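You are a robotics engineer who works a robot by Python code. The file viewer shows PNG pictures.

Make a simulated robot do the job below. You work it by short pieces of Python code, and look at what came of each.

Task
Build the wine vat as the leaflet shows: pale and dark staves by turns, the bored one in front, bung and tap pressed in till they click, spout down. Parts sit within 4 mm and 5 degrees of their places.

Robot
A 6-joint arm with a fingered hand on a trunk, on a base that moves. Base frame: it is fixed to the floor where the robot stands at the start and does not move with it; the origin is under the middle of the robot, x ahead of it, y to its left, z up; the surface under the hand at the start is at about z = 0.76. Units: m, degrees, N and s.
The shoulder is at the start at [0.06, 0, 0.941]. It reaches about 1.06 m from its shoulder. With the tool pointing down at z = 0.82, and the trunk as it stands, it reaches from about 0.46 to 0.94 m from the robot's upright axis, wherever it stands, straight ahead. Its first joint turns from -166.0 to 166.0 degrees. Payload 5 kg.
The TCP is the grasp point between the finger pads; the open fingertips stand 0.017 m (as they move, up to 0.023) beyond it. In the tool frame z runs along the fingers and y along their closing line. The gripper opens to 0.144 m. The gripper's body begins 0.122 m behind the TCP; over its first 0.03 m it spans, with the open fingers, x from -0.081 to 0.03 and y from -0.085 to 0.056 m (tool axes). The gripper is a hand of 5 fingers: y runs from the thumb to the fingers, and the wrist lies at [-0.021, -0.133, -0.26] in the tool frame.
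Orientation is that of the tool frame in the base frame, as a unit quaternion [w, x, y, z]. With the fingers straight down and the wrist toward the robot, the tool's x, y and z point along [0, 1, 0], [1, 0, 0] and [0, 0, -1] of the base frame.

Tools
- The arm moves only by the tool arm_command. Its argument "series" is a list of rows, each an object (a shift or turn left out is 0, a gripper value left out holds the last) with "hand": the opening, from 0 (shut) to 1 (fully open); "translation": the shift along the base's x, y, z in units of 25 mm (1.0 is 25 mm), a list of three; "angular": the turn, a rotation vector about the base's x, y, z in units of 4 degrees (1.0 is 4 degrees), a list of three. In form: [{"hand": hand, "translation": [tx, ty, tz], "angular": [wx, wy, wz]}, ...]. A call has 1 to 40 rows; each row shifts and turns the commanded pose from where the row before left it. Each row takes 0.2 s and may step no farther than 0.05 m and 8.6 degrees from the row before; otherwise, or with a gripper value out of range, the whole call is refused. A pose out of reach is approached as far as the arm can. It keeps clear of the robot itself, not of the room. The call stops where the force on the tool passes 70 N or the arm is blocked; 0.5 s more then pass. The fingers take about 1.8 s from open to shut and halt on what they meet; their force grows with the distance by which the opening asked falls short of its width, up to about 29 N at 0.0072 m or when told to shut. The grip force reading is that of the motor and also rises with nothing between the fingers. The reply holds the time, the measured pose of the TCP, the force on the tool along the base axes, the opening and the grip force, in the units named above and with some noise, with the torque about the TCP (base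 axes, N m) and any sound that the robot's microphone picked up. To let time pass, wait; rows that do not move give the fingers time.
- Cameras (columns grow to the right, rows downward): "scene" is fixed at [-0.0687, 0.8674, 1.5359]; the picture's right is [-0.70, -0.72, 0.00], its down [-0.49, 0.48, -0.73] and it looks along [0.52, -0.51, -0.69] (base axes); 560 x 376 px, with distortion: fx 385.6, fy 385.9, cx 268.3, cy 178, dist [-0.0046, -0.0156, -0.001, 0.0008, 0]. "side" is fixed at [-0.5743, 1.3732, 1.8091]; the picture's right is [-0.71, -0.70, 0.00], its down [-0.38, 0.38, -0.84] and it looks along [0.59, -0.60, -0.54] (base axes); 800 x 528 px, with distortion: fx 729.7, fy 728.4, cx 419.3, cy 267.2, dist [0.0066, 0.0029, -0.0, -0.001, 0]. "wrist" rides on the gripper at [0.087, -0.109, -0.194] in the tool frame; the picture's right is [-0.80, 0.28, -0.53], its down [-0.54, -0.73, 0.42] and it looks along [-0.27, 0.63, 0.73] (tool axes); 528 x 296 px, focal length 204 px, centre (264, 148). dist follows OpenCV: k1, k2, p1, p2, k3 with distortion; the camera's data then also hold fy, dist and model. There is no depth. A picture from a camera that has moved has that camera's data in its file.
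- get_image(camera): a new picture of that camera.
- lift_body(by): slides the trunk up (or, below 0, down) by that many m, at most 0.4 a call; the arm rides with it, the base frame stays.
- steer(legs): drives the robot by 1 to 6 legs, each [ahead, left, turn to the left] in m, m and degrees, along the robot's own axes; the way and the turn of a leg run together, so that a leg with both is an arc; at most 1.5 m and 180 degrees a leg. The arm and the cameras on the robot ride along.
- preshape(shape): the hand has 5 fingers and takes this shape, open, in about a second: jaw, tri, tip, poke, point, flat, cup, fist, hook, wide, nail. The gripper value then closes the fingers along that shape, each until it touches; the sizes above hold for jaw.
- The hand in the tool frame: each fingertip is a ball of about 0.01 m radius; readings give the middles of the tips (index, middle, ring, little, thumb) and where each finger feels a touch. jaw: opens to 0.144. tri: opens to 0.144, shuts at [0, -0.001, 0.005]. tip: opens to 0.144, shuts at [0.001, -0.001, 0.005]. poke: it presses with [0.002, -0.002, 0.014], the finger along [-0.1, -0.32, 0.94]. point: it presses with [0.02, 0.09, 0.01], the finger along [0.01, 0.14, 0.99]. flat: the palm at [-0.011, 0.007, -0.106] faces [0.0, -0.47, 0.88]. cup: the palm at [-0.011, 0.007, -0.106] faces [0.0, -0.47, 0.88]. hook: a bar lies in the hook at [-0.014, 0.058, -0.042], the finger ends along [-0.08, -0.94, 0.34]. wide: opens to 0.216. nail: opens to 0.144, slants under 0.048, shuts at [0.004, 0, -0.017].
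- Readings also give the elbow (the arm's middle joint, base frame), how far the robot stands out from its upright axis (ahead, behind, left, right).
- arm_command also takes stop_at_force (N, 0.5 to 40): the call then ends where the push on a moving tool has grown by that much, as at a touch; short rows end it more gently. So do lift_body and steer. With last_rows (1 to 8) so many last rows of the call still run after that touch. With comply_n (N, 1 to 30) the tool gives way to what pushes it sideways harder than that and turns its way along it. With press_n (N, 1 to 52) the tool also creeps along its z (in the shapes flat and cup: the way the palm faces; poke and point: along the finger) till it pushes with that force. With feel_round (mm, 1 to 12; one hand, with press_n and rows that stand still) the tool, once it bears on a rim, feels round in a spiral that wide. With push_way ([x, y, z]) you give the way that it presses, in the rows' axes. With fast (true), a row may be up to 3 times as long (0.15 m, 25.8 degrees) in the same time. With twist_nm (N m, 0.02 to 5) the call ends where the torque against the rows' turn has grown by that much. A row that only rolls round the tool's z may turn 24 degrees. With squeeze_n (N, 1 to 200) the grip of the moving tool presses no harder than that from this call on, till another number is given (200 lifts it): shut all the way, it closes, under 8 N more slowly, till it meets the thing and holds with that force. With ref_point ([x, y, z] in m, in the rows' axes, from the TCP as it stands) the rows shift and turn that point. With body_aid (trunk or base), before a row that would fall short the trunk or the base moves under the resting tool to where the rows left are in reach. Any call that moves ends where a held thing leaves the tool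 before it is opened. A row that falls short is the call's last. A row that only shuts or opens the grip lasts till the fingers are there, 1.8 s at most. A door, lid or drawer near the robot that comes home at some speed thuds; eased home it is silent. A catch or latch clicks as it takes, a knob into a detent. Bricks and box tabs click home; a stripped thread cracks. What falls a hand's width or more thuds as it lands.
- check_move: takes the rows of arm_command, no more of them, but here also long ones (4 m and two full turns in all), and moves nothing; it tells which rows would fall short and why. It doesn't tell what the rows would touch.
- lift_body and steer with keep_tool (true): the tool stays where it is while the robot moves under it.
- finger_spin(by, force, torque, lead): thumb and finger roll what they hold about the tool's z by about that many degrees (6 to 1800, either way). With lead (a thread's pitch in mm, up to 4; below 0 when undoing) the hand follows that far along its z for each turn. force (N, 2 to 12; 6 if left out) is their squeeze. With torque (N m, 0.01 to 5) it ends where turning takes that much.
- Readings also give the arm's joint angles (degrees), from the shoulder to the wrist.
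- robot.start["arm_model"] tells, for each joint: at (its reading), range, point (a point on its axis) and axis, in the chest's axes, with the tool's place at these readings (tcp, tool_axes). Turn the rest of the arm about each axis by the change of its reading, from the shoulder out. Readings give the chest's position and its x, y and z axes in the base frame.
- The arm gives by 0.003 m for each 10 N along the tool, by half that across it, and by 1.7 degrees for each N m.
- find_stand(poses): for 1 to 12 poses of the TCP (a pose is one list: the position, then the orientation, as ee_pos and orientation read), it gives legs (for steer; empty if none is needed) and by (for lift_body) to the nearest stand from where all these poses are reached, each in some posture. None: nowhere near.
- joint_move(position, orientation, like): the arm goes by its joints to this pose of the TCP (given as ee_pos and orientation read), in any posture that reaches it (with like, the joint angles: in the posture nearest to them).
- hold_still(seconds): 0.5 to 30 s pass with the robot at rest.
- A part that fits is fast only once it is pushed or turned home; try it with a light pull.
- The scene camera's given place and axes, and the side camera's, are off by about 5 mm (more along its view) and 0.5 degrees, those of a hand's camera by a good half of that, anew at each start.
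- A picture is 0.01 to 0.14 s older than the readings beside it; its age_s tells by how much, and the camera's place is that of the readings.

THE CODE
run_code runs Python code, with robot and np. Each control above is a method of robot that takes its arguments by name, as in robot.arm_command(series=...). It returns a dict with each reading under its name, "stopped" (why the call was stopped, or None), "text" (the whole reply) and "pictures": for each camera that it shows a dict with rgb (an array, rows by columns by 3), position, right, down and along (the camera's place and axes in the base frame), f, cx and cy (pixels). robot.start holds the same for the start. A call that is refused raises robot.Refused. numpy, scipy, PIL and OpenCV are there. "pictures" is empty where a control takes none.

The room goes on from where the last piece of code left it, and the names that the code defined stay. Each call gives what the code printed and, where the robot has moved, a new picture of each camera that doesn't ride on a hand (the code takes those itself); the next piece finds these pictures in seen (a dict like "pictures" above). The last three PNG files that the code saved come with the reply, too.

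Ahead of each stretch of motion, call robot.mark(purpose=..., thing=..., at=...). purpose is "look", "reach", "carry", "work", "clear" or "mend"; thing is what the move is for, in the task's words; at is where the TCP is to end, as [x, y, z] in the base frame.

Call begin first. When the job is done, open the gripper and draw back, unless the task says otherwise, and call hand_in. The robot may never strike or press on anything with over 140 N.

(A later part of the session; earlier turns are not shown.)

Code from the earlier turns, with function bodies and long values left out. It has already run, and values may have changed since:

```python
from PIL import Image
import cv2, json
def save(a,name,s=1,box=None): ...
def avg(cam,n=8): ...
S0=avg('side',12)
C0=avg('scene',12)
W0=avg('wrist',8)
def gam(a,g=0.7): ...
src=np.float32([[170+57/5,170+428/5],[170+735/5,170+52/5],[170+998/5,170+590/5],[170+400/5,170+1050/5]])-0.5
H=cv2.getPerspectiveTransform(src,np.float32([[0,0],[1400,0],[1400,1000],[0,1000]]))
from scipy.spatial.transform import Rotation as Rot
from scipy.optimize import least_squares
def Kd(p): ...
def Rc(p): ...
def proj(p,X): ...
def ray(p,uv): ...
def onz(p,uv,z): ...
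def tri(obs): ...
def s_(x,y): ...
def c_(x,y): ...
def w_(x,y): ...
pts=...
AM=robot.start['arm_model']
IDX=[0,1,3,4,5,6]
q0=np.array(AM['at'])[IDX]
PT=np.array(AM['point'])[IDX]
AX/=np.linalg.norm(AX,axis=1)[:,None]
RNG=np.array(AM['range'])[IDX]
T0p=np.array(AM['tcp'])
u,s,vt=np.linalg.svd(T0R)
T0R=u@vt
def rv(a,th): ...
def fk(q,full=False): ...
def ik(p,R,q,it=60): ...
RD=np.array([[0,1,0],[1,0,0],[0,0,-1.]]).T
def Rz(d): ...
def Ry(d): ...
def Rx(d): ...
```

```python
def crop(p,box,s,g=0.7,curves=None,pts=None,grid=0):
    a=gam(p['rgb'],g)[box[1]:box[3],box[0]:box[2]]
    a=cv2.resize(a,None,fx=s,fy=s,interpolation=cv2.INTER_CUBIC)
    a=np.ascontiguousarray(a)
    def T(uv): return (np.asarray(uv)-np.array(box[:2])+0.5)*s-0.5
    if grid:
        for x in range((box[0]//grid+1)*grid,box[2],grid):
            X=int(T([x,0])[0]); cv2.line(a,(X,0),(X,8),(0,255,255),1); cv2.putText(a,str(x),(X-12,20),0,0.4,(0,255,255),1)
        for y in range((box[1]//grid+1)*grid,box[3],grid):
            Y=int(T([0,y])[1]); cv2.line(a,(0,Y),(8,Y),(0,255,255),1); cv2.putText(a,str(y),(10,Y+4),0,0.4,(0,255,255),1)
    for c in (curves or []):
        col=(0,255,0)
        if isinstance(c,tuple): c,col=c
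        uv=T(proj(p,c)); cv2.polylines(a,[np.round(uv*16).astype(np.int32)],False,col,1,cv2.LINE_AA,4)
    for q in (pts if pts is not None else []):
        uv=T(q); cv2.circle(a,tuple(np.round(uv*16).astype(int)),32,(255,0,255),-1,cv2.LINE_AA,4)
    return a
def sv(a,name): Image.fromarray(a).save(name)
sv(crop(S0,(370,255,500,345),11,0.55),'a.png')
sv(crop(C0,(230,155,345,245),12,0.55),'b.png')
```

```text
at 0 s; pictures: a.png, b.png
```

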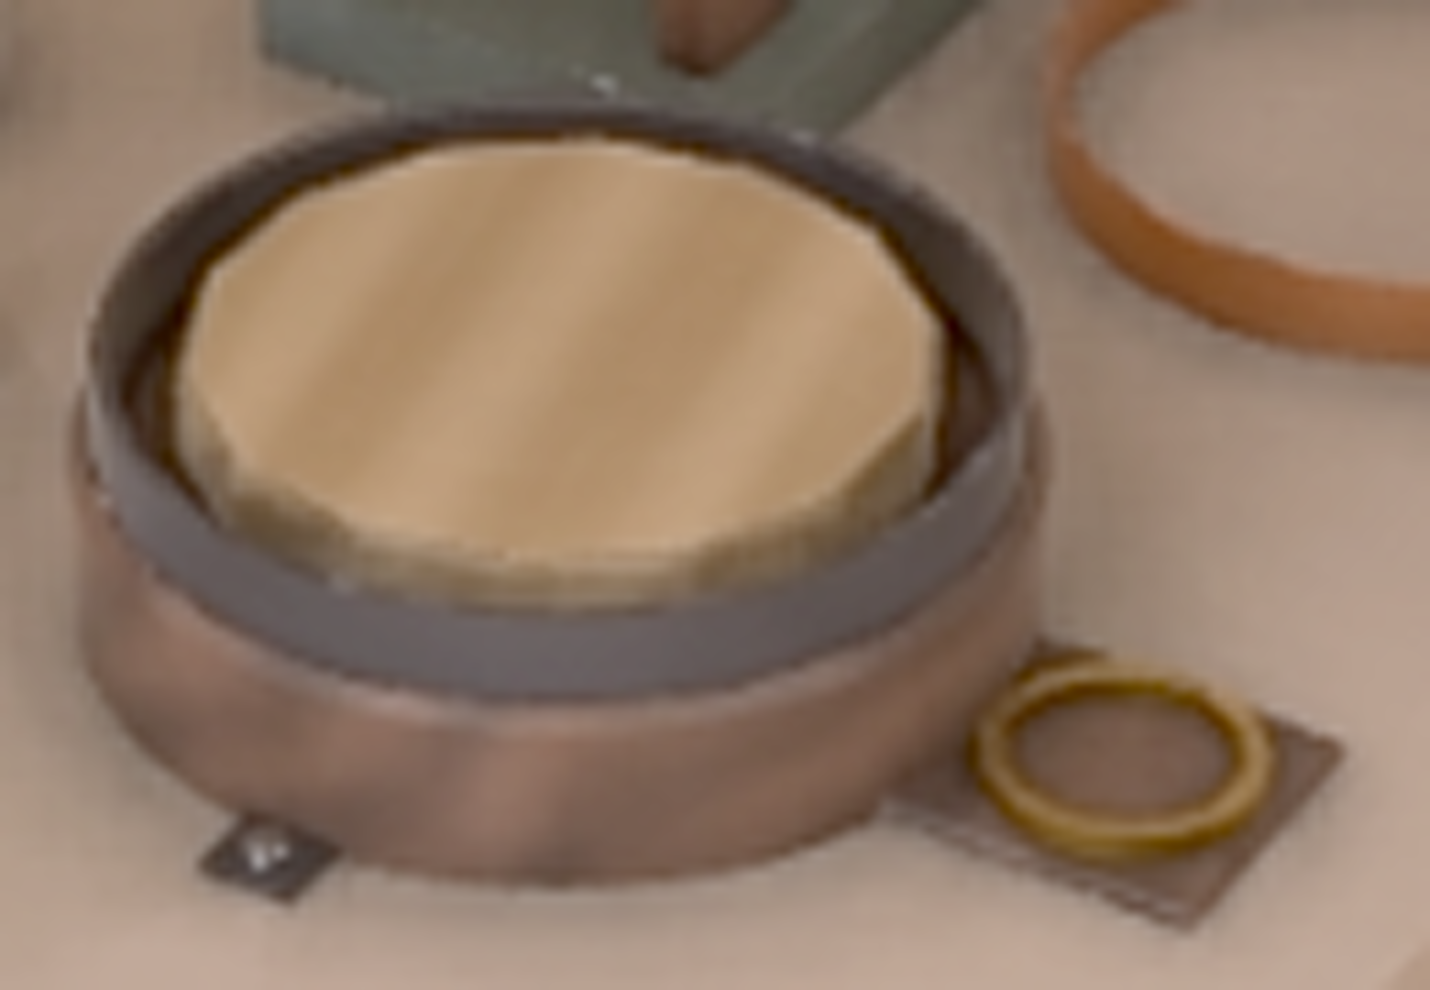

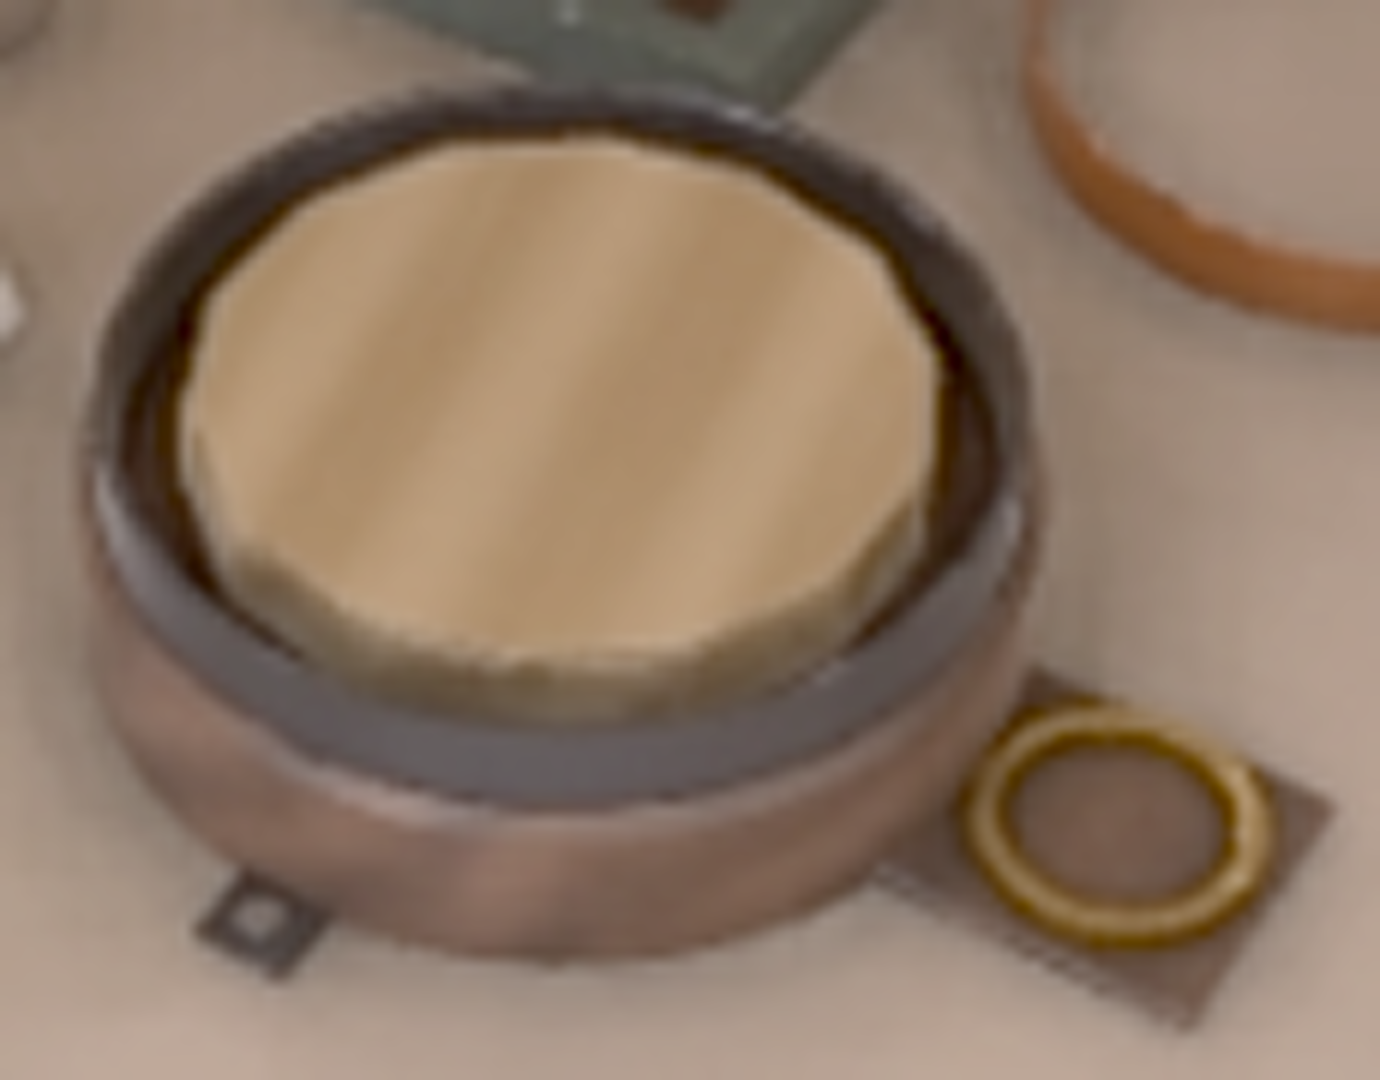

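```python
def cp(box,s):
    return lambda x,y: np.array([box[0]+(x+.5)/s-.5,box[1]+(y+.5)/s-.5])
a_=cp((370,255),11); b_=cp((230,155),12); w5=cp((0,50),5)
for nm,p,f,vs in (('S',S0,a_,[(210,275),(305,195),(440,147),(600,138),(755,165),(875,230),(940,320),(925,410),(840,495),(700,548),(520,560),(350,520),(232,455),(185,370)]),
                 ('C',C0,b_,[(207,305),(300,205),(440,145),(600,138),(755,175),(880,255),(940,370),(915,490),(840,585),(695,650),(515,662),(350,615),(235,530),(188,420)])):
    for z in (0.82,0.83):
        X=np.array([onz(p,f(*v),z) for v in vs]); c=X.mean(0); d=X-c
        ang=np.degrees(np.arctan2(d[:,1],d[:,0]))
        print(nm,z,c,np.linalg.norm(d,axis=1).mean(),np.degrees(np.angle(np.exp(1j*np.radians(ang*14)).mean()))/14)
print(onz(S0,a_(1124,755),0.768),onz(C0,b_(1120,820),0.768))
print(onz(S0,a_(266,852),0.765),onz(C0,b_(263,915),0.765),onz(W0,w5(208,785),0.765))
def track(poses,q,chest):
    out=[]
    for p,R in poses:
        q,e,s=ik(p-chest,R,q); pp,RR,pts,axs=fk(q,True)
        s=np.linalg.svd(np.vstack([np.cross(axs,pp-pts).T,0.3*axs.T]))[1][-1]
        out.append((q.copy(),e,s,np.min(np.minimum(q-RNG[:,0],RNG[:,1]-q))))
    return out
for cz in (1.06,1.10,1.14,1.18):
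  for zz in (1.01,1.06,1.23):
    row=[]
    for sgn,ks in ((1,range(0,7)),(-1,range(0,9))):
        q=q0.copy()
        for k in ks:
            yaw=10+sgn*k*360/14
            p=np.array([0.445,0.34,zz])+Rz(yaw)@np.array([-0.07,0,0])
            o=track([(p,Rz(yaw-sgn*12)@RD),(p,Rz(yaw)@RD)],q,np.array([0,0,cz]))[-1]; q=o[0]
            row.append('%d:%s'%(sgn*k,('%d/%d'%(o[2]*1000,o[3])) if o[1]<1e-3 and o[3]>0 else 'X'))
    print(cz,zz,' '.join(row))
```

```text
S 0.82 [0.4476 0.3317 0.82  ] 0.08306442658810578 -0.2572488463346342
S 0.83 [0.4372 0.3422 0.83  ] 0.08222462852331848 -0.25724884633463924
C 0.82 [0.437  0.3484 0.82  ] 0.08296039844212026 -0.009320868415300495
C 0.83 [0.4299 0.3557 0.83  ] 0.08180157181211438 -0.009320868415312041
[0.3044 0.3055 0.768 ] [0.2965 0.3177 0.768 ]
[0.4138 0.4554 0.765 ] [0.4074 0.4662 0.765 ] [0.4673 0.2289 0.765 ]
1.06 1.01 0:91/17 1:54/12 2:78/17 3:124/30 4:121/38 5:100/14 6:X 0:91/17 -1:125/29 -2:112/46 -3:87/45 -4:52/21 -5:X -6:X -7:X -8:X
1.06 1.06 0:99/22 1:66/18 2:87/22 3:129/34 4:118/39 5:93/13 6:X 0:99/22 -1:124/34 -2:107/51 -3:77/36 -4:31/5 -5:X -6:X -7:X -8:51/3
1.06 1.23 0:117/46 1:98/42 2:114/46 3:114/57 4:90/40 5:X 6:X 0:117/46 -1:103/57 -2:71/30 -3:X -4:X -5:X -6:X -7:X -8:X
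1.1 1.01 0:83/14 1:43/9 2:69/14 3:117/26 4:122/36 5:104/14 6:X 0:83/14 -1:122/26 -2:115/43 -3:92/51 -4:62/30 -5:29/6 -6:X -7:38/13 -8:X
1.1 1.06 0:92/18 1:57/13 2:80/18 3:125/30 4:121/38 5:99/14 6:X 0:92/18 -1:125/30 -2:111/47 -3:85/43 -4:49/18 -5:X -6:X -7:X -8:X
1.1 1.23 0:116/39 1:91/35 2:108/39 3:120/51 4:100/41 5:56/6 6:X 0:116/39 -1:110/51 -2:83/38 -3:25/0 -4:X -5:X -6:X -7:X -8:X
1.14 1.01 0:75/11 1:31/6 2:61/11 3:110/24 4:123/35 5:106/14 6:X 0:75/11 -1:118/24 -2:116/41 -3:96/57 -4:70/37 -5:43/18 -6:31/10 -7:50/21 -8:X
1.14 1.06 0:85/14 1:46/10 2:71/15 3:119/27 4:122/37 5:103/14 6:X 0:85/14 -1:123/27 -2:114/44 -3:91/50 -4:60/28 -5:23/2 -6:X -7:X -8:X
1.14 1.23 0:111/33 1:84/29 2:102/34 3:124/45 4:107/41 5:72/10 6:X 0:111/33 -1:116/45 -2:92/45 -3:49/16 -4:X -5:X -6:X -7:X -8:X
1.18 1.01 0:67/9 1:17/4 2:52/9 3:102/22 4:122/32 5:108/14 6:X 0:67/9 -1:111/22 -2:117/39 -3:99/57 -4:75/43 -5:52/27 -6:43/20 -7:58/17 -8:X
1.18 1.06 0:77/12 1:34/7 2:63/12 3:112/25 4:123/35 5:106/14 6:X 0:77/12 -1:119/24 -2:116/41 -3:95/56 -4:68/35 -5:40/16 -6:27/7 -7:48/21 -8:X
1.18 1.23 0:106/28 1:77/24 2:96/28 3:127/40 4:113/40 5:83/12 6:X 0:106/28 -1:121/40 -2:100/52 -3:64/26 -4:X -5:X -6:X -7:X -8:X
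at 0 s; pictures: none, as the robot has not moved
```

```python
sv(crop(S0,(285,350,400,440),11,0.55),'a.png')
sv(crop(S0,(455,195,555,295),12,0.7),'b.png')
sv(crop(W0,(70,60,230,220),8,0.6),'c.png')
```

```text
at 0 s; pictures: a.png, b.png, c.png
```

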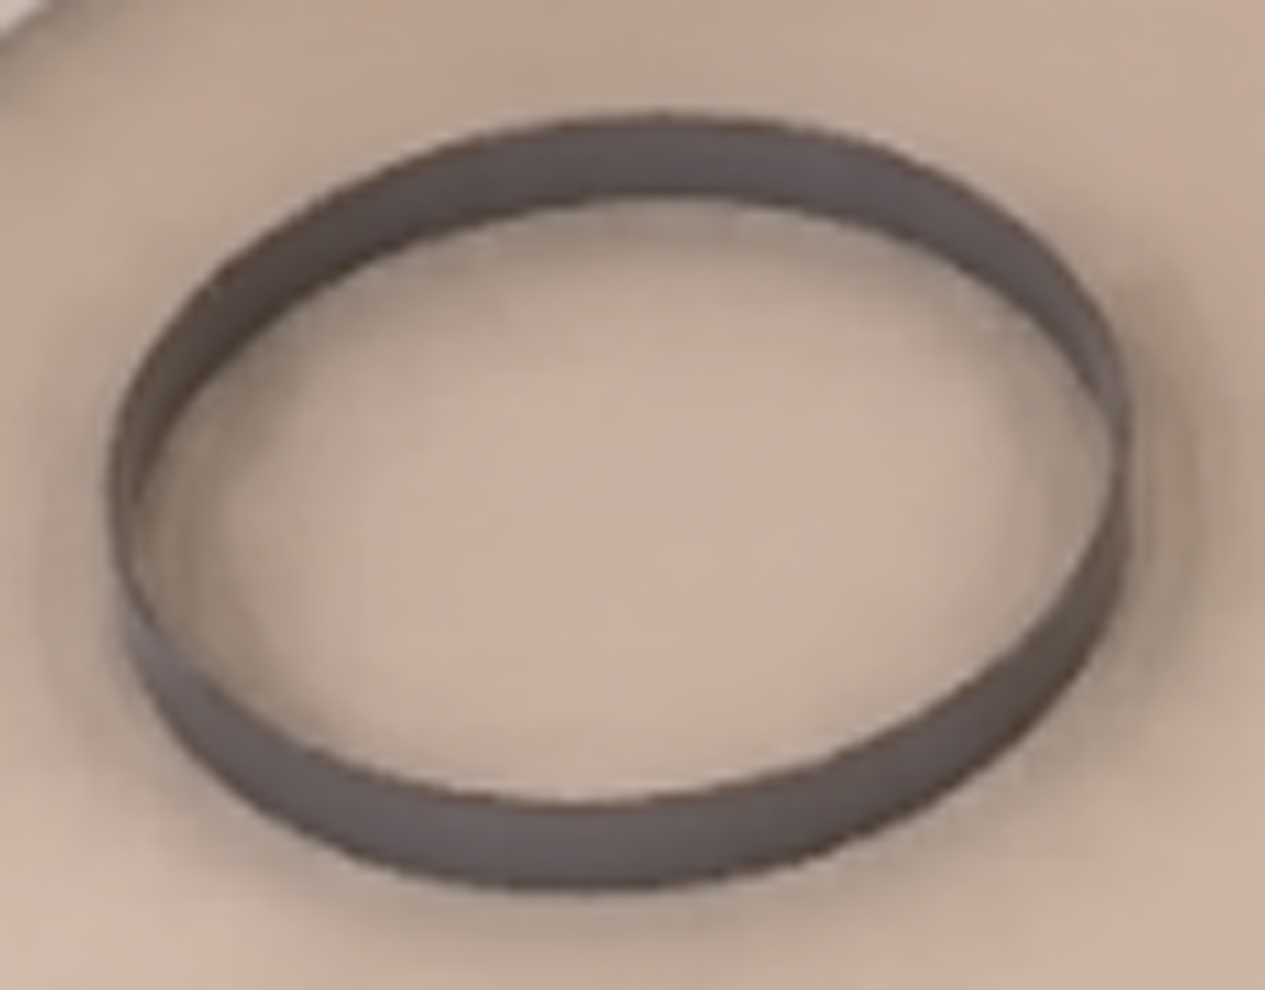

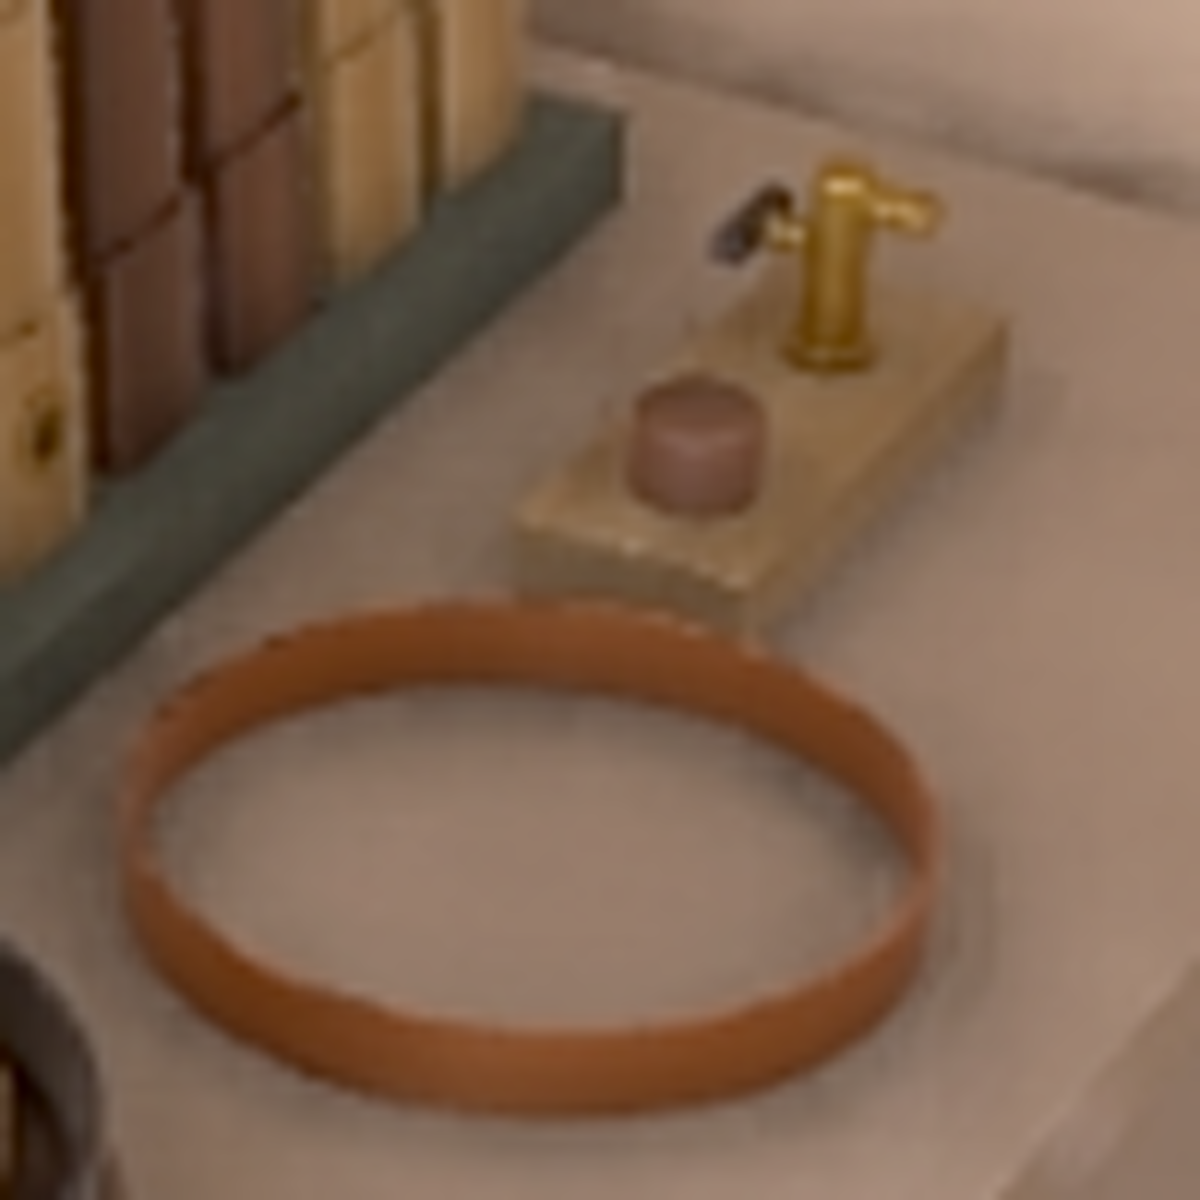

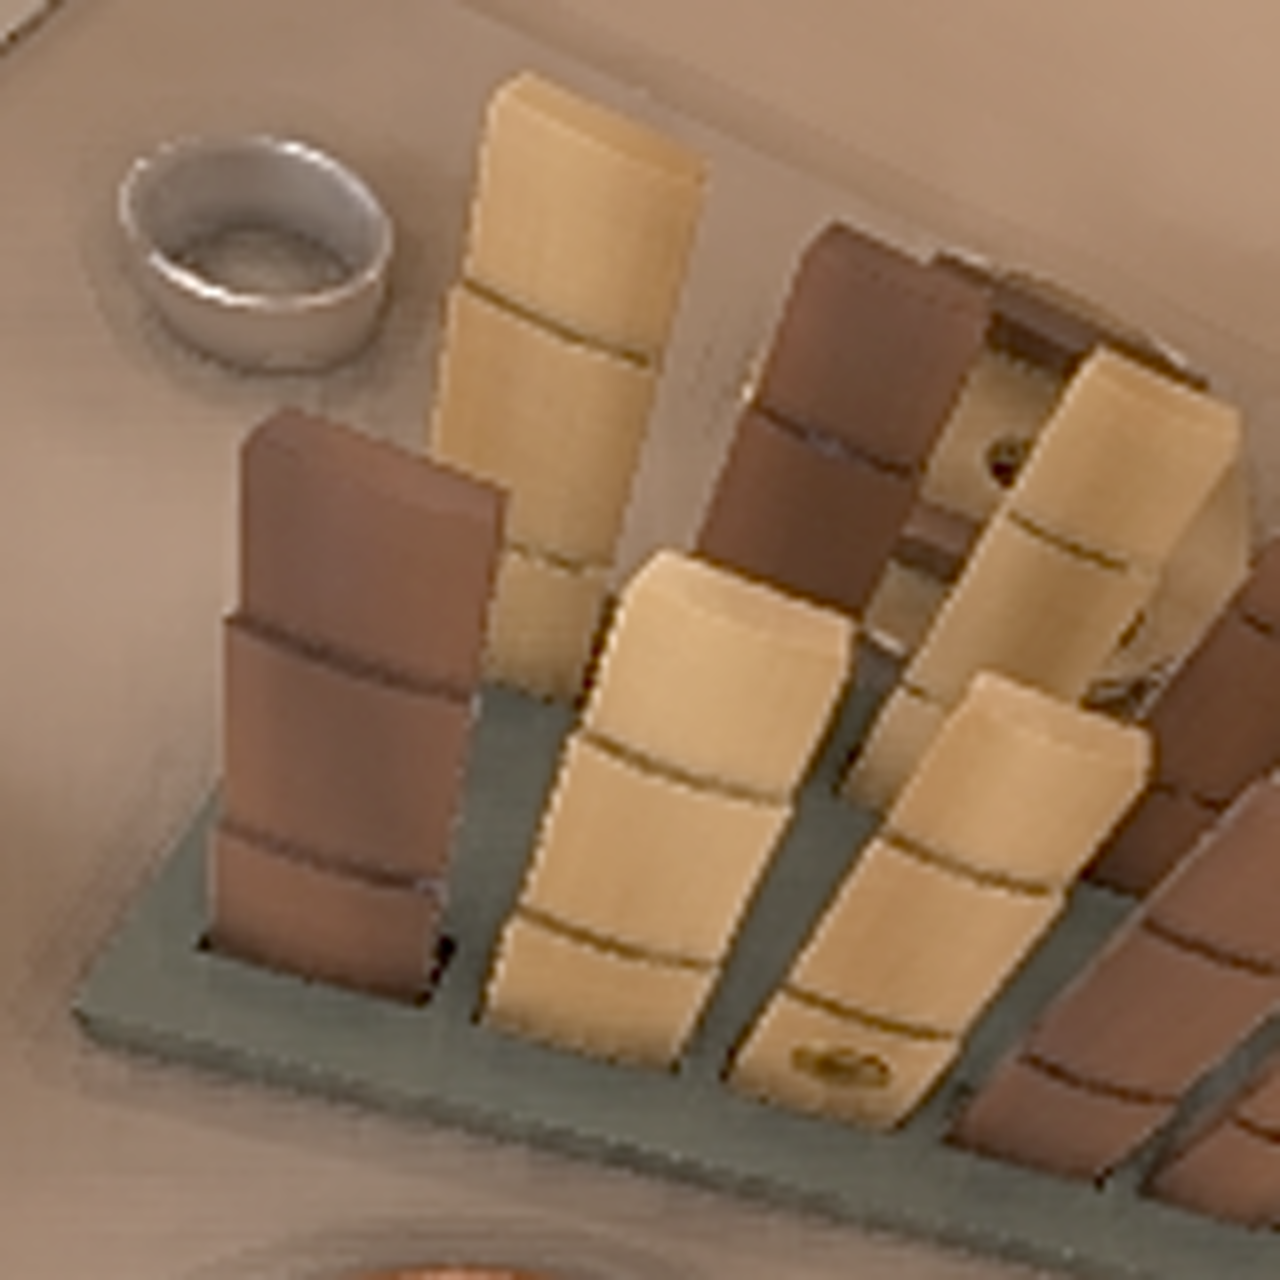

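```python
def corr(p,c):
    q=dict(p); R=Rc(p); q['position']=np.asarray(p['position'])+R.T@np.asarray(c[:3])
    R2=Rot.from_rotvec(c[3:6]).as_matrix()@R
    q['right'],q['down'],q['along']=R2; return q
def circ(c,r,z,n=180,a0=0,a1=360):
    a=np.radians(np.linspace(a0,a1,n)); return np.stack([c[0]+r*np.cos(a),c[1]+r*np.sin(a),np.full(n,z)],1)
def dcurve(uvc,uv):
    # signed distance from points uv to polyline uvc
    uv=np.atleast_2d(uv); A=uvc[:-1];B=uvc[1:];D=B-A;L=(D**2).sum(1)+1e-12
    t=np.clip(((uv[:,None]-A)*D).sum(2)/L,0,1); E=uv[:,None]-(A+t[...,None]*D); d=np.linalg.norm(E,axis=2); i=d.argmin(1); k=np.arange(len(uv))
    return d[k,i]*np.sign(D[i,0]*E[k,i,1]-D[i,1]*E[k,i,0])
class Fit:
    def __init__(s): s.v={}; s.pr={}; s.res=[]
    def par(s,n,v,sig=None):
        s.v[n]=np.atleast_1d(np.array(v,float))
        if sig is not None: s.pr[n]=(s.v[n].copy(),np.array(sig,float))
    def unpack(s,x,names):
        V=dict(s.v);i=0
        for n in names: k=len(s.v[n]);V[n]=x[i:i+k];i+=k
        return V
    def solve(s,names=None,loss='soft_l1',show=True):
        names=names or list(s.v)
        def f(x):
            V=s.unpack(x,names); r=[np.ravel(g(V)) for n,g in s.res]+[(V[n]-m)/sg for n,(m,sg) in s.pr.items() if n in names]
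            return np.concatenate(r)
        r=least_squares(f,np.concatenate([s.v[n] for n in names]),loss=loss,x_scale='jac',max_nfev=60)
        s.v=s.unpack(r.x,names)
        try: sd=s.unpack(np.sqrt(np.diag(np.linalg.pinv(r.jac.T@r.jac))),names)
        except: sd=s.v
        if show:
            for n in names: print(n,s.v[n],'+-',sd[n])
            print({n:round(float(np.sqrt(np.mean(np.ravel(g(s.v))**2))),1) for n,g in s.res})
F=Fit()
d5=np.radians(0.5)
F.par('side',np.zeros(6),[.005,.005,.008,d5,d5,d5]);F.par('scene',np.zeros(6),[.005,.005,.008,d5,d5,d5]);F.par('wrist',np.zeros(6),[.003]*3+[d5*.6]*3)
F.par('tz',0.76,0.005)
VW={'S0':(S0,'side'),'C0':(C0,'scene'),'W0':(W0,'wrist')}
def cam(V,n): p,k=VW[n]; return corr(p,V[k])
def addpt(name,view,fn,uv,sig=0.4):
    uv=np.array(uv,float); F.res.append((name+view,lambda V:(proj(cam(V,view),fn(V))-uv)/sig))
def addcv(name,view,fn,uv,sig=0.4):
    uv=np.array(uv,float); F.res.append((name+view,lambda V:dcurve(proj(cam(V,view),fn(V)),uv)/sig))
nmv={id(S0):'S0',id(C0):'C0',id(W0):'W0'}
for k in ('bung','bore','cup','lidhole','F0top','B0top','F1top','F2top','leafcorner','taptop'):
    F.par(k,tri(pts[k])[0])
    for p,uv in pts[k]: addpt(k,nmv[id(p)],lambda V,k=k:V[k],uv,0.6)
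F.par('vat',[0.44,0.34,12.8]); F.par('disc',[0.083,0.065]); F.par('fh',[0.102,0.06]); F.par('st',[0.106,0.04]); F.par('tab',[0.12,0.004],[0.02,0.002]);F.par('ring',[0.143,0.008],[0.02,0.003])
def vp(V,r,a,h):
    a=np.radians(V['vat'][2]+np.asarray(a,float)); return np.stack([V['vat'][0]+r*np.cos(a),V['vat'][1]+r*np.sin(a),V['tz'][0]+h+0*a],-1)
def poly(V): return vp(V,V['disc'][0],(np.arange(15)+.5)*360/14,V['disc'][1])
for view,f,vs in (('S0',a_,[(210,275),(305,195),(440,147),(600,138),(755,165),(875,230),(940,320),(925,410),(840,495),(700,548),(520,560),(350,520),(232,455),(185,370)]),
                 ('C0',b_,[(207,305),(300,205),(440,145),(600,138),(755,175),(880,255),(940,370),(915,490),(840,585),(695,650),(515,662),(350,615),(235,530),(188,420)])):
    uv=np.array([f(*v) for v in vs]); pr=proj(cam(F.v,view),poly(F.v)[:14]); 
    best=min(range(14),key=lambda s:np.abs(pr[(s-np.arange(14))%14]-uv).sum()); ii=(best-np.arange(14))%14
    addpt('disc',view,lambda V,ii=ii:poly(V)[ii],uv,0.7)
addpt('tabL','S0',lambda V:vp(V,V['tab'][0],90,V['tab'][1]),a_(266,852)); addpt('tabL','C0',lambda V:vp(V,V['tab'][0],90,V['tab'][1]),b_(263,915)); addpt('tabR','W0',lambda V:vp(V,V['tab'][0],-90,V['tab'][1]),w5(208,785))
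addpt('ring','S0',lambda V:vp(V,V['ring'][0],180,V['ring'][1]),a_(1124,755)); addpt('ring','C0',lambda V:vp(V,V['ring'][0],180,V['ring'][1]),b_(1120,820))
fh=lambda V:circ(V['vat'],V['fh'][0],V['tz'][0]+V['fh'][1])
addcv('fh','S0',fh,[a_(*v) for v in [(88,350),(150,230),(290,145),(560,93),(830,145),(960,235),(1028,350)]])
addcv('fh','C0',fh,[b_(*v) for v in [(100,350),(200,200),(380,105),(580,82),(800,130),(950,240),(1032,400)]])
addcv('fh','W0',fh,[w5(*v) for v in [(20,348),(90,405),(135,490),(142,570),(120,660),(70,735)]])
addcv('fhin','S0',lambda V:circ(V['vat'],V['fh'][0]-0.003,V['tz'][0]+V['fh'][1]),[a_(*v) for v in [(220,530),(400,595),(560,608),(750,585),(920,505)]])
addcv('fhin','C0',lambda V:circ(V['vat'],V['fh'][0]-0.003,V['tz'][0]+V['fh'][1]),[b_(*v) for v in [(200,605),(380,705),(560,728),(750,698),(930,590)]])
addcv('fhb','S0',lambda V:circ(V['vat'],V['fh'][0],V['tz'][0]+V['st'][1]),[a_(*v) for v in [(220,610),(400,685),(560,702),(750,680),(920,600)]])
addcv('fhb','C0',lambda V:circ(V['vat'],V['fh'][0],V['tz'][0]+V['st'][1]),[b_(*v) for v in [(200,690),(380,785),(560,810),(750,780),(930,675)]])
addcv('stb','S0',lambda V:circ(V['vat'],V['st'][0],V['tz'][0]),[a_(*v) for v in [(120,725),(220,808),(400,872),(560,886),(750,860),(860,820)]])
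addcv('stb','C0',lambda V:circ(V['vat'],V['st'][0],V['tz'][0]),[b_(*v) for v in [(130,760),(220,862),(400,945),(560,962),(750,930),(860,875)]])
addcv('stt','W0',lambda V:circ(V['vat'],V['st'][0],V['tz'][0]+V['st'][1]),[w5(*v) for v in [(185,540),(190,620),(160,700)]],1.5)
k_=cp((285,350),11); o_=cp((455,195),12)
F.par('bh',[0.38,0.72,0.095,0.018]);F.par('oh',[0.42,0.1,0.085,0.018])
addcv('bht','S0',lambda V:circ(V['bh'],V['bh'][2],V['tz'][0]+V['bh'][3]),[k_(*v) for v in [(107,490),(170,325),(400,165),(660,112),(900,155),(1070,280),(1130,410)]])
addcv('bhb','S0',lambda V:circ(V['bh'],V['bh'][2],V['tz'][0]),[k_(*v) for v in [(160,710),(330,845),(580,895),(850,840),(1060,700),(1125,570)]])
addcv('oht','S0',lambda V:circ(V['oh'],V['oh'][2],V['tz'][0]+V['oh'][3]),[o_(*v) for v in [(120,810),(200,680),(350,615),(520,594),(700,622),(860,710),(942,830)]])
addcv('ohb','S0',lambda V:circ(V['oh'],V['oh'][2],V['tz'][0]),[o_(*v) for v in [(160,965),(320,1080),(560,1120),(780,1085),(900,1000)]])
addcv('oht','W0',lambda V:circ(V['oh'],V['oh'][2]-0.0015,V['tz'][0]+V['oh'][3]),[w5(*v) for v in [(180,1220),(260,1060),(400,935),(530,870),(640,849),(750,877),(830,950),(870,1070),(850,1180)]])
addcv('oht','C0',lambda V:circ(V['oh'],V['oh'][2],V['tz'][0]+V['oh'][3]),[c_(*v) for v in [(692,740),(740,660),(860,627),(980,655),(1053,750)]])
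F.solve()
```

```text
side [-0.001   0.0015 -0.0037  0.0006  0.0012 -0.0017] +- [0.0043 0.0043 0.0079 0.0026 0.0027 0.0034]
scene [ 0.0017 -0.0038  0.0069 -0.0034  0.0006 -0.004 ] +- [0.0037 0.0041 0.0051 0.0037 0.0036 0.0038]
wrist [-0.0005 -0.0001 -0.0004 -0.0005  0.0009  0.0008] +- [0.0029 0.0027 0.0027 0.004  0.005  0.0036]
tz [0.7595] +- [0.0032]
bung [ 0.4803 -0.0631  0.8001] +- [0.0037 0.0042 0.0041]
bore [0.5668 0.0669 0.8132] +- [0.0039 0.0038 0.0039]
cup [0.6935 0.3073 0.7996] +- [0.0041 0.0037 0.0037]
lidhole [0.7761 0.1272 0.7824] +- [0.005  0.0041 0.0043]
F0top [0.5667 0.1826 0.9677] +- [0.0034 0.0033 0.0031]
B0top [0.6491 0.202  0.9657] +- [0.0037 0.0034 0.0031]
F1top [0.5792 0.1283 0.9673] +- [0.0035 0.0033 0.0032]
F2top [0.5908 0.0741 0.9663] +- [0.0037 0.0034 0.0034]
leafcorner [0.5923 0.3757 0.7655] +- [0.0038 0.0037 0.0036]
taptop [ 0.5014 -0.142   0.8233] +- [0.0133 0.0199 0.0136]
vat [ 0.4407  0.3444 12.7705] +- [0.0033 0.0033 0.2848]
disc [0.0826 0.0662] +- [0.0006 0.0009]
fh [0.1019 0.0658] +- [0.0006 0.0009]
st [0.1071 0.0445] +- [0.0009 0.0009]
tab [0.1172 0.004 ] +- [0.001  0.0013]
ring [0.1425 0.0103] +- [0.0011 0.0014]
bh [0.3352 0.6854 0.0954 0.021 ] +- [0.0036 0.0035 0.0008 0.0017]
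oh [0.4169 0.0735 0.0892 0.0221] +- [0.0034 0.0036 0.0006 0.0014]
{'bungS0': 0.2, 'bungC0': 0.3, 'bungW0': 0.2, 'boreS0': 0.4, 'boreC0': 0.3, 'boreW0': 0.3, 'cupS0': 0.2, 'cupC0': 0.5, 'cupW0': 0.2, 'lidholeS0': 0.2, 'lidholeC0': 0.3, 'lidholeW0': 0.1, 'F0topS0': 0.6, 'F0topC0': 0.4, 'F0topW0': 0.5, 'B0topS0': 0.3, 'B0topC0': 0.5, 'B0topW0': 0.3, 'F1topS0': 0.2, 'F1topC0': 0.3, 'F1topW0': 0.2, 'F2topS0': 0.3, 'F2topC0': 0.3, 'F2topW0': 0.2, 'leafcornerS0': 0.3, 'leafcornerC0': 0.3, 'leafcornerW0': 0.1, 'taptopS0': 0.2, 'taptopC0': 0.2, 'discS0': 0.6, 'discC0': 0.7, 'tabLS0': 0.6, 'tabLC0': 0.7, 'tabRW0': 0.2, 'ringS0': 0.2, 'ringC0': 0.6, 'fhS0': 0.9, 'fhC0': 0.6, 'fhW0': 1.7, 'fhinS0': 0.6, 'fhinC0': 0.7, 'fhbS0': 0.8, 'fhbC0': 0.6, 'stbS0': 0.6, 'stbC0': 0.9, 'sttW0': 0.5, 'bhtS0': 0.6, 'bhbS0': 0.3, 'ohtS0': 0.9, 'ohbS0': 0.7, 'ohtW0': 1.3, 'ohtC0': 1.4}
at 0 s; pictures: none, as the robot has not moved
```

```python
VC=np.array([0.441,0.344]); VY=12.8; LEAN=4.0; DA=360/14
def place_pose(k,z=1.0,out=0.0,lean=LEAN):
    yaw=VY+k*DA
    return np.array([VC[0],VC[1],z])+Rz(yaw)@np.array([-0.073-out,0,0]), Rz(yaw)@Ry(lean)@RD
def evalstand(bx,by,cz,hover=0.035):
    chest=np.array([bx,by,cz]); res={}
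    for sgn,ks in ((1,range(0,8)),(-1,range(0,10))):
        q=q0.copy()
        for k in ks:
            o=track([place_pose(sgn*(k-.5)),place_pose(sgn*k,1.0+hover,0.005),place_pose(sgn*k)],q,chest); q=o[-1][0]
            ok=max(o[1][1],o[2][1])<1e-3
            sc=(min(o[1][2],o[2][2]),min(o[1][3],o[2][3])) if ok else (0,-99)
            kk=(sgn*k)%14
            if kk not in res or min(sc[0]*400,sc[1])>min(res[kk][1]*400,res[kk][2]): res[kk]=(sgn*k,)+sc
    return res
import time;t=time.time()
for bx in (0,-0.06):
  for by in (-0.15,-0.1,0,0.05,0.1,0.2,0.3):
    for cz in (1.13,1.18):
        r=evalstand(bx,by,cz)
        print(bx,by,cz,'%.1f'%min(min(v[1]*400,v[2]) for v in r.values()),' '.join('%d:%d/%d'%(v[0],v[1]*1000,v[2]) for v in r.values()))
print(time.time()-t)
```

```text
0 -0.15 1.13 -99.0 0:93/35 1:57/28 2:60/30 3:98/41 4:106/52 5:79/28 6:18/-7 7:0/-99 -1:106/50 -2:84/62 -3:42/31 -4:0/-99 -5:0/-99 -6:0/-99
0 -0.15 1.18 -99.0 0:83/33 1:42/25 2:45/27 3:88/38 4:107/50 5:84/28 6:34/-1 7:0/-99 -1:106/48 -2:88/68 -3:51/40 -4:0/-99 -5:0/-99 -6:0/-99
0 -0.1 1.13 -99.0 0:88/27 1:50/21 2:60/24 3:102/35 4:112/47 5:90/24 6:50/-4 7:0/-99 -1:113/40 -2:97/58 -3:67/44 -4:19/8 -5:0/-99 -6:0/-99
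0 -0.1 1.18 -99.0 0:76/24 1:35/18 2:46/21 3:92/33 4:112/45 5:93/24 6:59/-1 7:0/-99 -1:109/38 -2:100/56 -3:73/51 -4:34/23 -5:0/-99 -6:0/-99
0 0 1.13 -8.6 0:74/12 1:42/9 2:69/14 3:113/27 4:121/37 5:103/15 -8:77/-8 -7:48/17 -1:115/24 -2:116/39 -3:97/56 -4:72/38 -5:46/21 -6:33/12
0 0 1.18 -7.3 0:62/10 1:25/6 2:57/12 3:103/24 4:121/35 5:106/15 6:83/-7 -7:59/13 -1:105/21 -2:117/37 -3:101/54 -4:79/47 -5:57/32 -6:48/25
0 0.05 1.13 -5.1 0:66/6 1:41/4 2:77/11 3:120/24 4:124/32 5:107/10 -8:84/-5 -7:62/18 -1:110/16 -2:123/30 -3:107/46 -4:86/46 -5:65/31 -6:54/23
0 0.05 1.18 -7.0 0:54/3 1:24/1 2:65/8 3:110/22 4:124/30 5:110/10 -8:90/-7 -7:72/14 -1:99/14 -2:122/28 -3:110/44 -4:92/54 -5:74/40 -6:65/33
0 0.1 1.13 -1.3 0:58/1 1:45/1 2:85/9 3:128/22 4:125/26 5:109/5 -8:89/-1 -7:72/20 -1:102/9 -2:128/23 -3:116/38 -4:98/51 -5:79/38 -6:69/30
0 0.1 1.18 -3.4 0:45/-1 1:30/-1 2:75/6 3:119/20 4:126/25 5:112/6 -8:95/-3 -7:81/16 -1:92/7 -2:123/20 -3:118/36 -4:102/50 -5:87/45 -6:78/33
0 0.2 1.13 -6.2 0:42/-6 1:62/-2 2:103/8 3:133/22 4:126/15 5:110/-5 -8:95/7 -7:85/25 -1:81/-1 -2:123/10 -3:130/24 -4:115/37 -5:99/48 -6:87/39
0 0.2 1.18 -9.9 0:28/-9 1:51/-5 2:96/5 3:134/20 4:127/14 5:114/-3 -8:101/4 -7:93/21 -1:72/-4 -2:114/7 -3:129/21 -4:118/35 -5:105/45 -6:95/35
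0 0.3 1.13 -8.3 0:46/-8 1:84/0 2:121/12 3:133/22 4:122/3 -9:107/-1 -8:95/16 -7:92/32 -1:56/-8 -2:99/0 -3:136/12 -4:127/26 -5:113/39 -6:99/44
0 0.3 1.18 -12.2 0:33/-12 1:77/-3 2:117/10 3:134/20 4:124/3 -9:112/-3 -8:102/13 -7:99/27 -1:46/-12 -2:92/-2 -3:127/10 -4:129/24 -5:117/37 -6:105/39
-0.06 -0.15 1.13 -99.0 0:89/41 1:58/34 2:69/38 3:102/51 4:93/51 5:50/24 6:0/-99 7:0/-99 -1:101/55 -2:76/62 -3:19/22 -4:0/-99 -5:0/-99 -6:0/-99
-0.06 -0.15 1.18 -99.0 0:78/38 1:43/32 2:55/36 3:95/48 4:95/49 5:58/24 6:0/-99 7:0/-99 -1:102/53 -2:81/68 -3:32/33 -4:0/-99 -5:0/-99 -6:0/-99
-0.06 -0.1 1.13 -99.0 0:83/32 1:52/28 2:69/32 3:106/45 4:100/46 5:67/20 6:0/-99 7:0/-99 -1:108/45 -2:91/64 -3:55/41 -4:0/-99 -5:0/-99 -6:0/-99
-0.06 -0.1 1.18 -99.0 0:71/30 1:36/25 2:56/30 3:99/43 4:102/44 5:73/21 6:0/-99 7:0/-99 -1:105/43 -2:95/62 -3:62/49 -4:0/-99 -5:0/-99 -6:0/-99
-0.06 0 1.13 -99.0 0:68/19 1:45/17 2:77/24 3:116/37 4:110/36 5:85/12 -8:47/-1 7:0/-99 -1:108/29 -2:111/45 -3:89/57 -4:58/34 -5:14/0 -6:0/-99
-0.06 0 1.18 -51.7 0:55/16 1:28/14 2:65/21 3:108/35 4:112/34 5:89/13 6:57/-13 7:19/-51 -1:99/27 -2:112/42 -3:93/61 -4:65/42 -5:32/18 -6:0/-45
-0.06 0.05 1.13 0.6 0:60/13 1:45/12 2:84/21 3:122/35 4:113/31 5:90/7 -8:59/0 -7:27/9 -1:103/22 -2:118/36 -3:100/54 -4:75/42 -5:45/21 -6:19/2
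-0.06 0.05 1.18 -2.2 0:47/10 1:29/10 2:72/18 3:114/32 4:114/30 5:94/8 -8:67/-2 -7:43/23 -1:93/20 -2:116/34 -3:104/51 -4:81/50 -5:56/32 -6:38/19
-0.06 0.1 1.13 3.0 0:53/8 1:50/9 2:92/19 3:126/33 4:115/26 5:93/3 -8:66/3 -7:44/18 -1:96/16 -2:122/29 -3:109/45 -4:87/49 -5:63/31 -6:43/18
-0.06 0.1 1.18 1.1 0:38/5 1:35/6 2:81/16 3:120/31 4:116/25 5:97/4 -8:74/1 -7:57/23 -1:85/13 -2:118/27 -3:112/43 -4:93/57 -5:71/41 -6:56/29
-0.06 0.2 1.13 -7.1 0:41/1 1:66/6 2:110/18 3:129/33 4:115/15 5:95/-7 -8:74/11 -7:63/28 -1:77/5 -2:119/17 -3:123/31 -4:106/47 -5:86/44 -6:69/32
-0.06 0.2 1.18 -5.3 0:24/-1 1:54/3 2:100/15 3:128/30 4:117/15 5:99/-5 -8:82/8 -7:73/27 -1:66/3 -2:109/14 -3:123/29 -4:110/44 -5:92/51 -6:78/41
-0.06 0.3 1.13 -0.5 0:46/0 1:87/8 2:129/21 3:126/25 4:110/4 -9:91/0 -8:76/20 -7:73/32 -1:56/0 -2:100/8 -3:129/21 -4:118/36 -5:101/50 -6:83/40
-0.06 0.3 1.18 -3.4 0:31/-3 1:77/5 2:120/19 3:127/23 4:113/5 -9:97/-2 -8:84/16 -7:81/32 -1:43/-3 -2:90/5 -3:123/18 -4:121/33 -5:105/48 -6:90/45
12.760753154754639
at 0 s; pictures: none, as the robot has not moved
```

```python
for i in range(3):
    p=robot.get_image(camera='wrist')['pictures']['wrist']; print(repr(p['position']),p['along'],p['age_s'])
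print(robot.start['orientation'],robot.start['ee_pos'])
robot.mark(purpose='reach',thing='bored stave',at=[0.589,0.074,0.953])
r=robot.lift_body(by=0.22,keep_tool=True); print(r['text'])
r=robot.preshape(shape='tri'); print(r['text'])
W1=avg('wrist',4); sv(crop(W1,(0,0,528,296),2.5),'w.png')
S1=avg('side',4); sv(crop(S1,(420,30,580,200),7),'a.png')
```

```text
array([0.4304, 0.0823, 1.2371]) [ 0.627  -0.2686 -0.7312] 0.046
array([0.4304, 0.0823, 1.2371]) [ 0.627  -0.2686 -0.7312] 0.046
array([0.4304, 0.0823, 1.2371]) [ 0.627  -0.2686 -0.7312] 0.046
[0.0, 0.707, 0.707, 0.0] [0.5384, -0.0024, 1.043]
clock: 3.8
ee_pos: [0.5387, -0.0042, 1.0422]
orientation: [0.0, 0.707, 0.707, -0.001]
contact_force: [-0.3, 0.0, 0.0]
ft_torque: [-0.02, 0.03, 0.01]
gripper_width: 0.1438
finger_force: 0.0
shape: jaw
fingertips: [[0.0092, 0.0812, 0.0054], [-0.0163, 0.0818, 0.0059], [-0.0392, 0.0823, 0.0003], [-0.0603, 0.0796, -0.026], [-0.0002, -0.0825, 0.0028]]
joint angles: [4.1, -7.5, 0.0, 134.0, 3.6, 19.5, -16.4]
elbow: [0.0536, 0.0015, 1.5132]
trunk travel left (down, up): [-0.57, 0.02]
robot x, y, heading: [-0.0006, -0.0022, -0.2]
stands out: [0.646, 0.319, 0.319, 0.319]
chest position: [-0.0004, 0.0005, 1.1598]
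chest axes: [[1.0, 0.0, -0.0005], [0.0, 1.0, -0.0004], [0.0005, 0.0004, 1.0]]
clock: 4.7
ee_pos: [0.5383, -0.0036, 1.0426]
orientation: [0.001, 0.708, 0.706, -0.001]
contact_force: [-1.6, 0.1, 0.4]
ft_torque: [0.02, -0.01, 0.01]
gripper_width: 0.1422
finger_force: 0.1
shape: tri
fingertips: [[0.012, 0.0812, 0.0046], [-0.0124, 0.0823, 0.0064], [-0.0346, -0.0101, -0.0741], [-0.0524, -0.0131, -0.0804], [-0.0002, -0.0825, 0.0028]]
joint angles: [4.1, -7.7, 0.0, 134.0, 3.4, 19.6, -16.1]
elbow: [0.0536, 0.0015, 1.5132]
trunk travel left (down, up): [-0.57, 0.02]
robot x, y, heading: [-0.0006, -0.0022, -0.2]
stands out: [0.646, 0.319, 0.319, 0.319]
chest position: [-0.0005, 0.0005, 1.1598]
chest axes: [[1.0, 0.0, -0.0005], [0.0, 1.0, -0.0004], [0.0005, 0.0004, 1.0]]
at 5 s; pictures: scene, side, w.png, a.png
```

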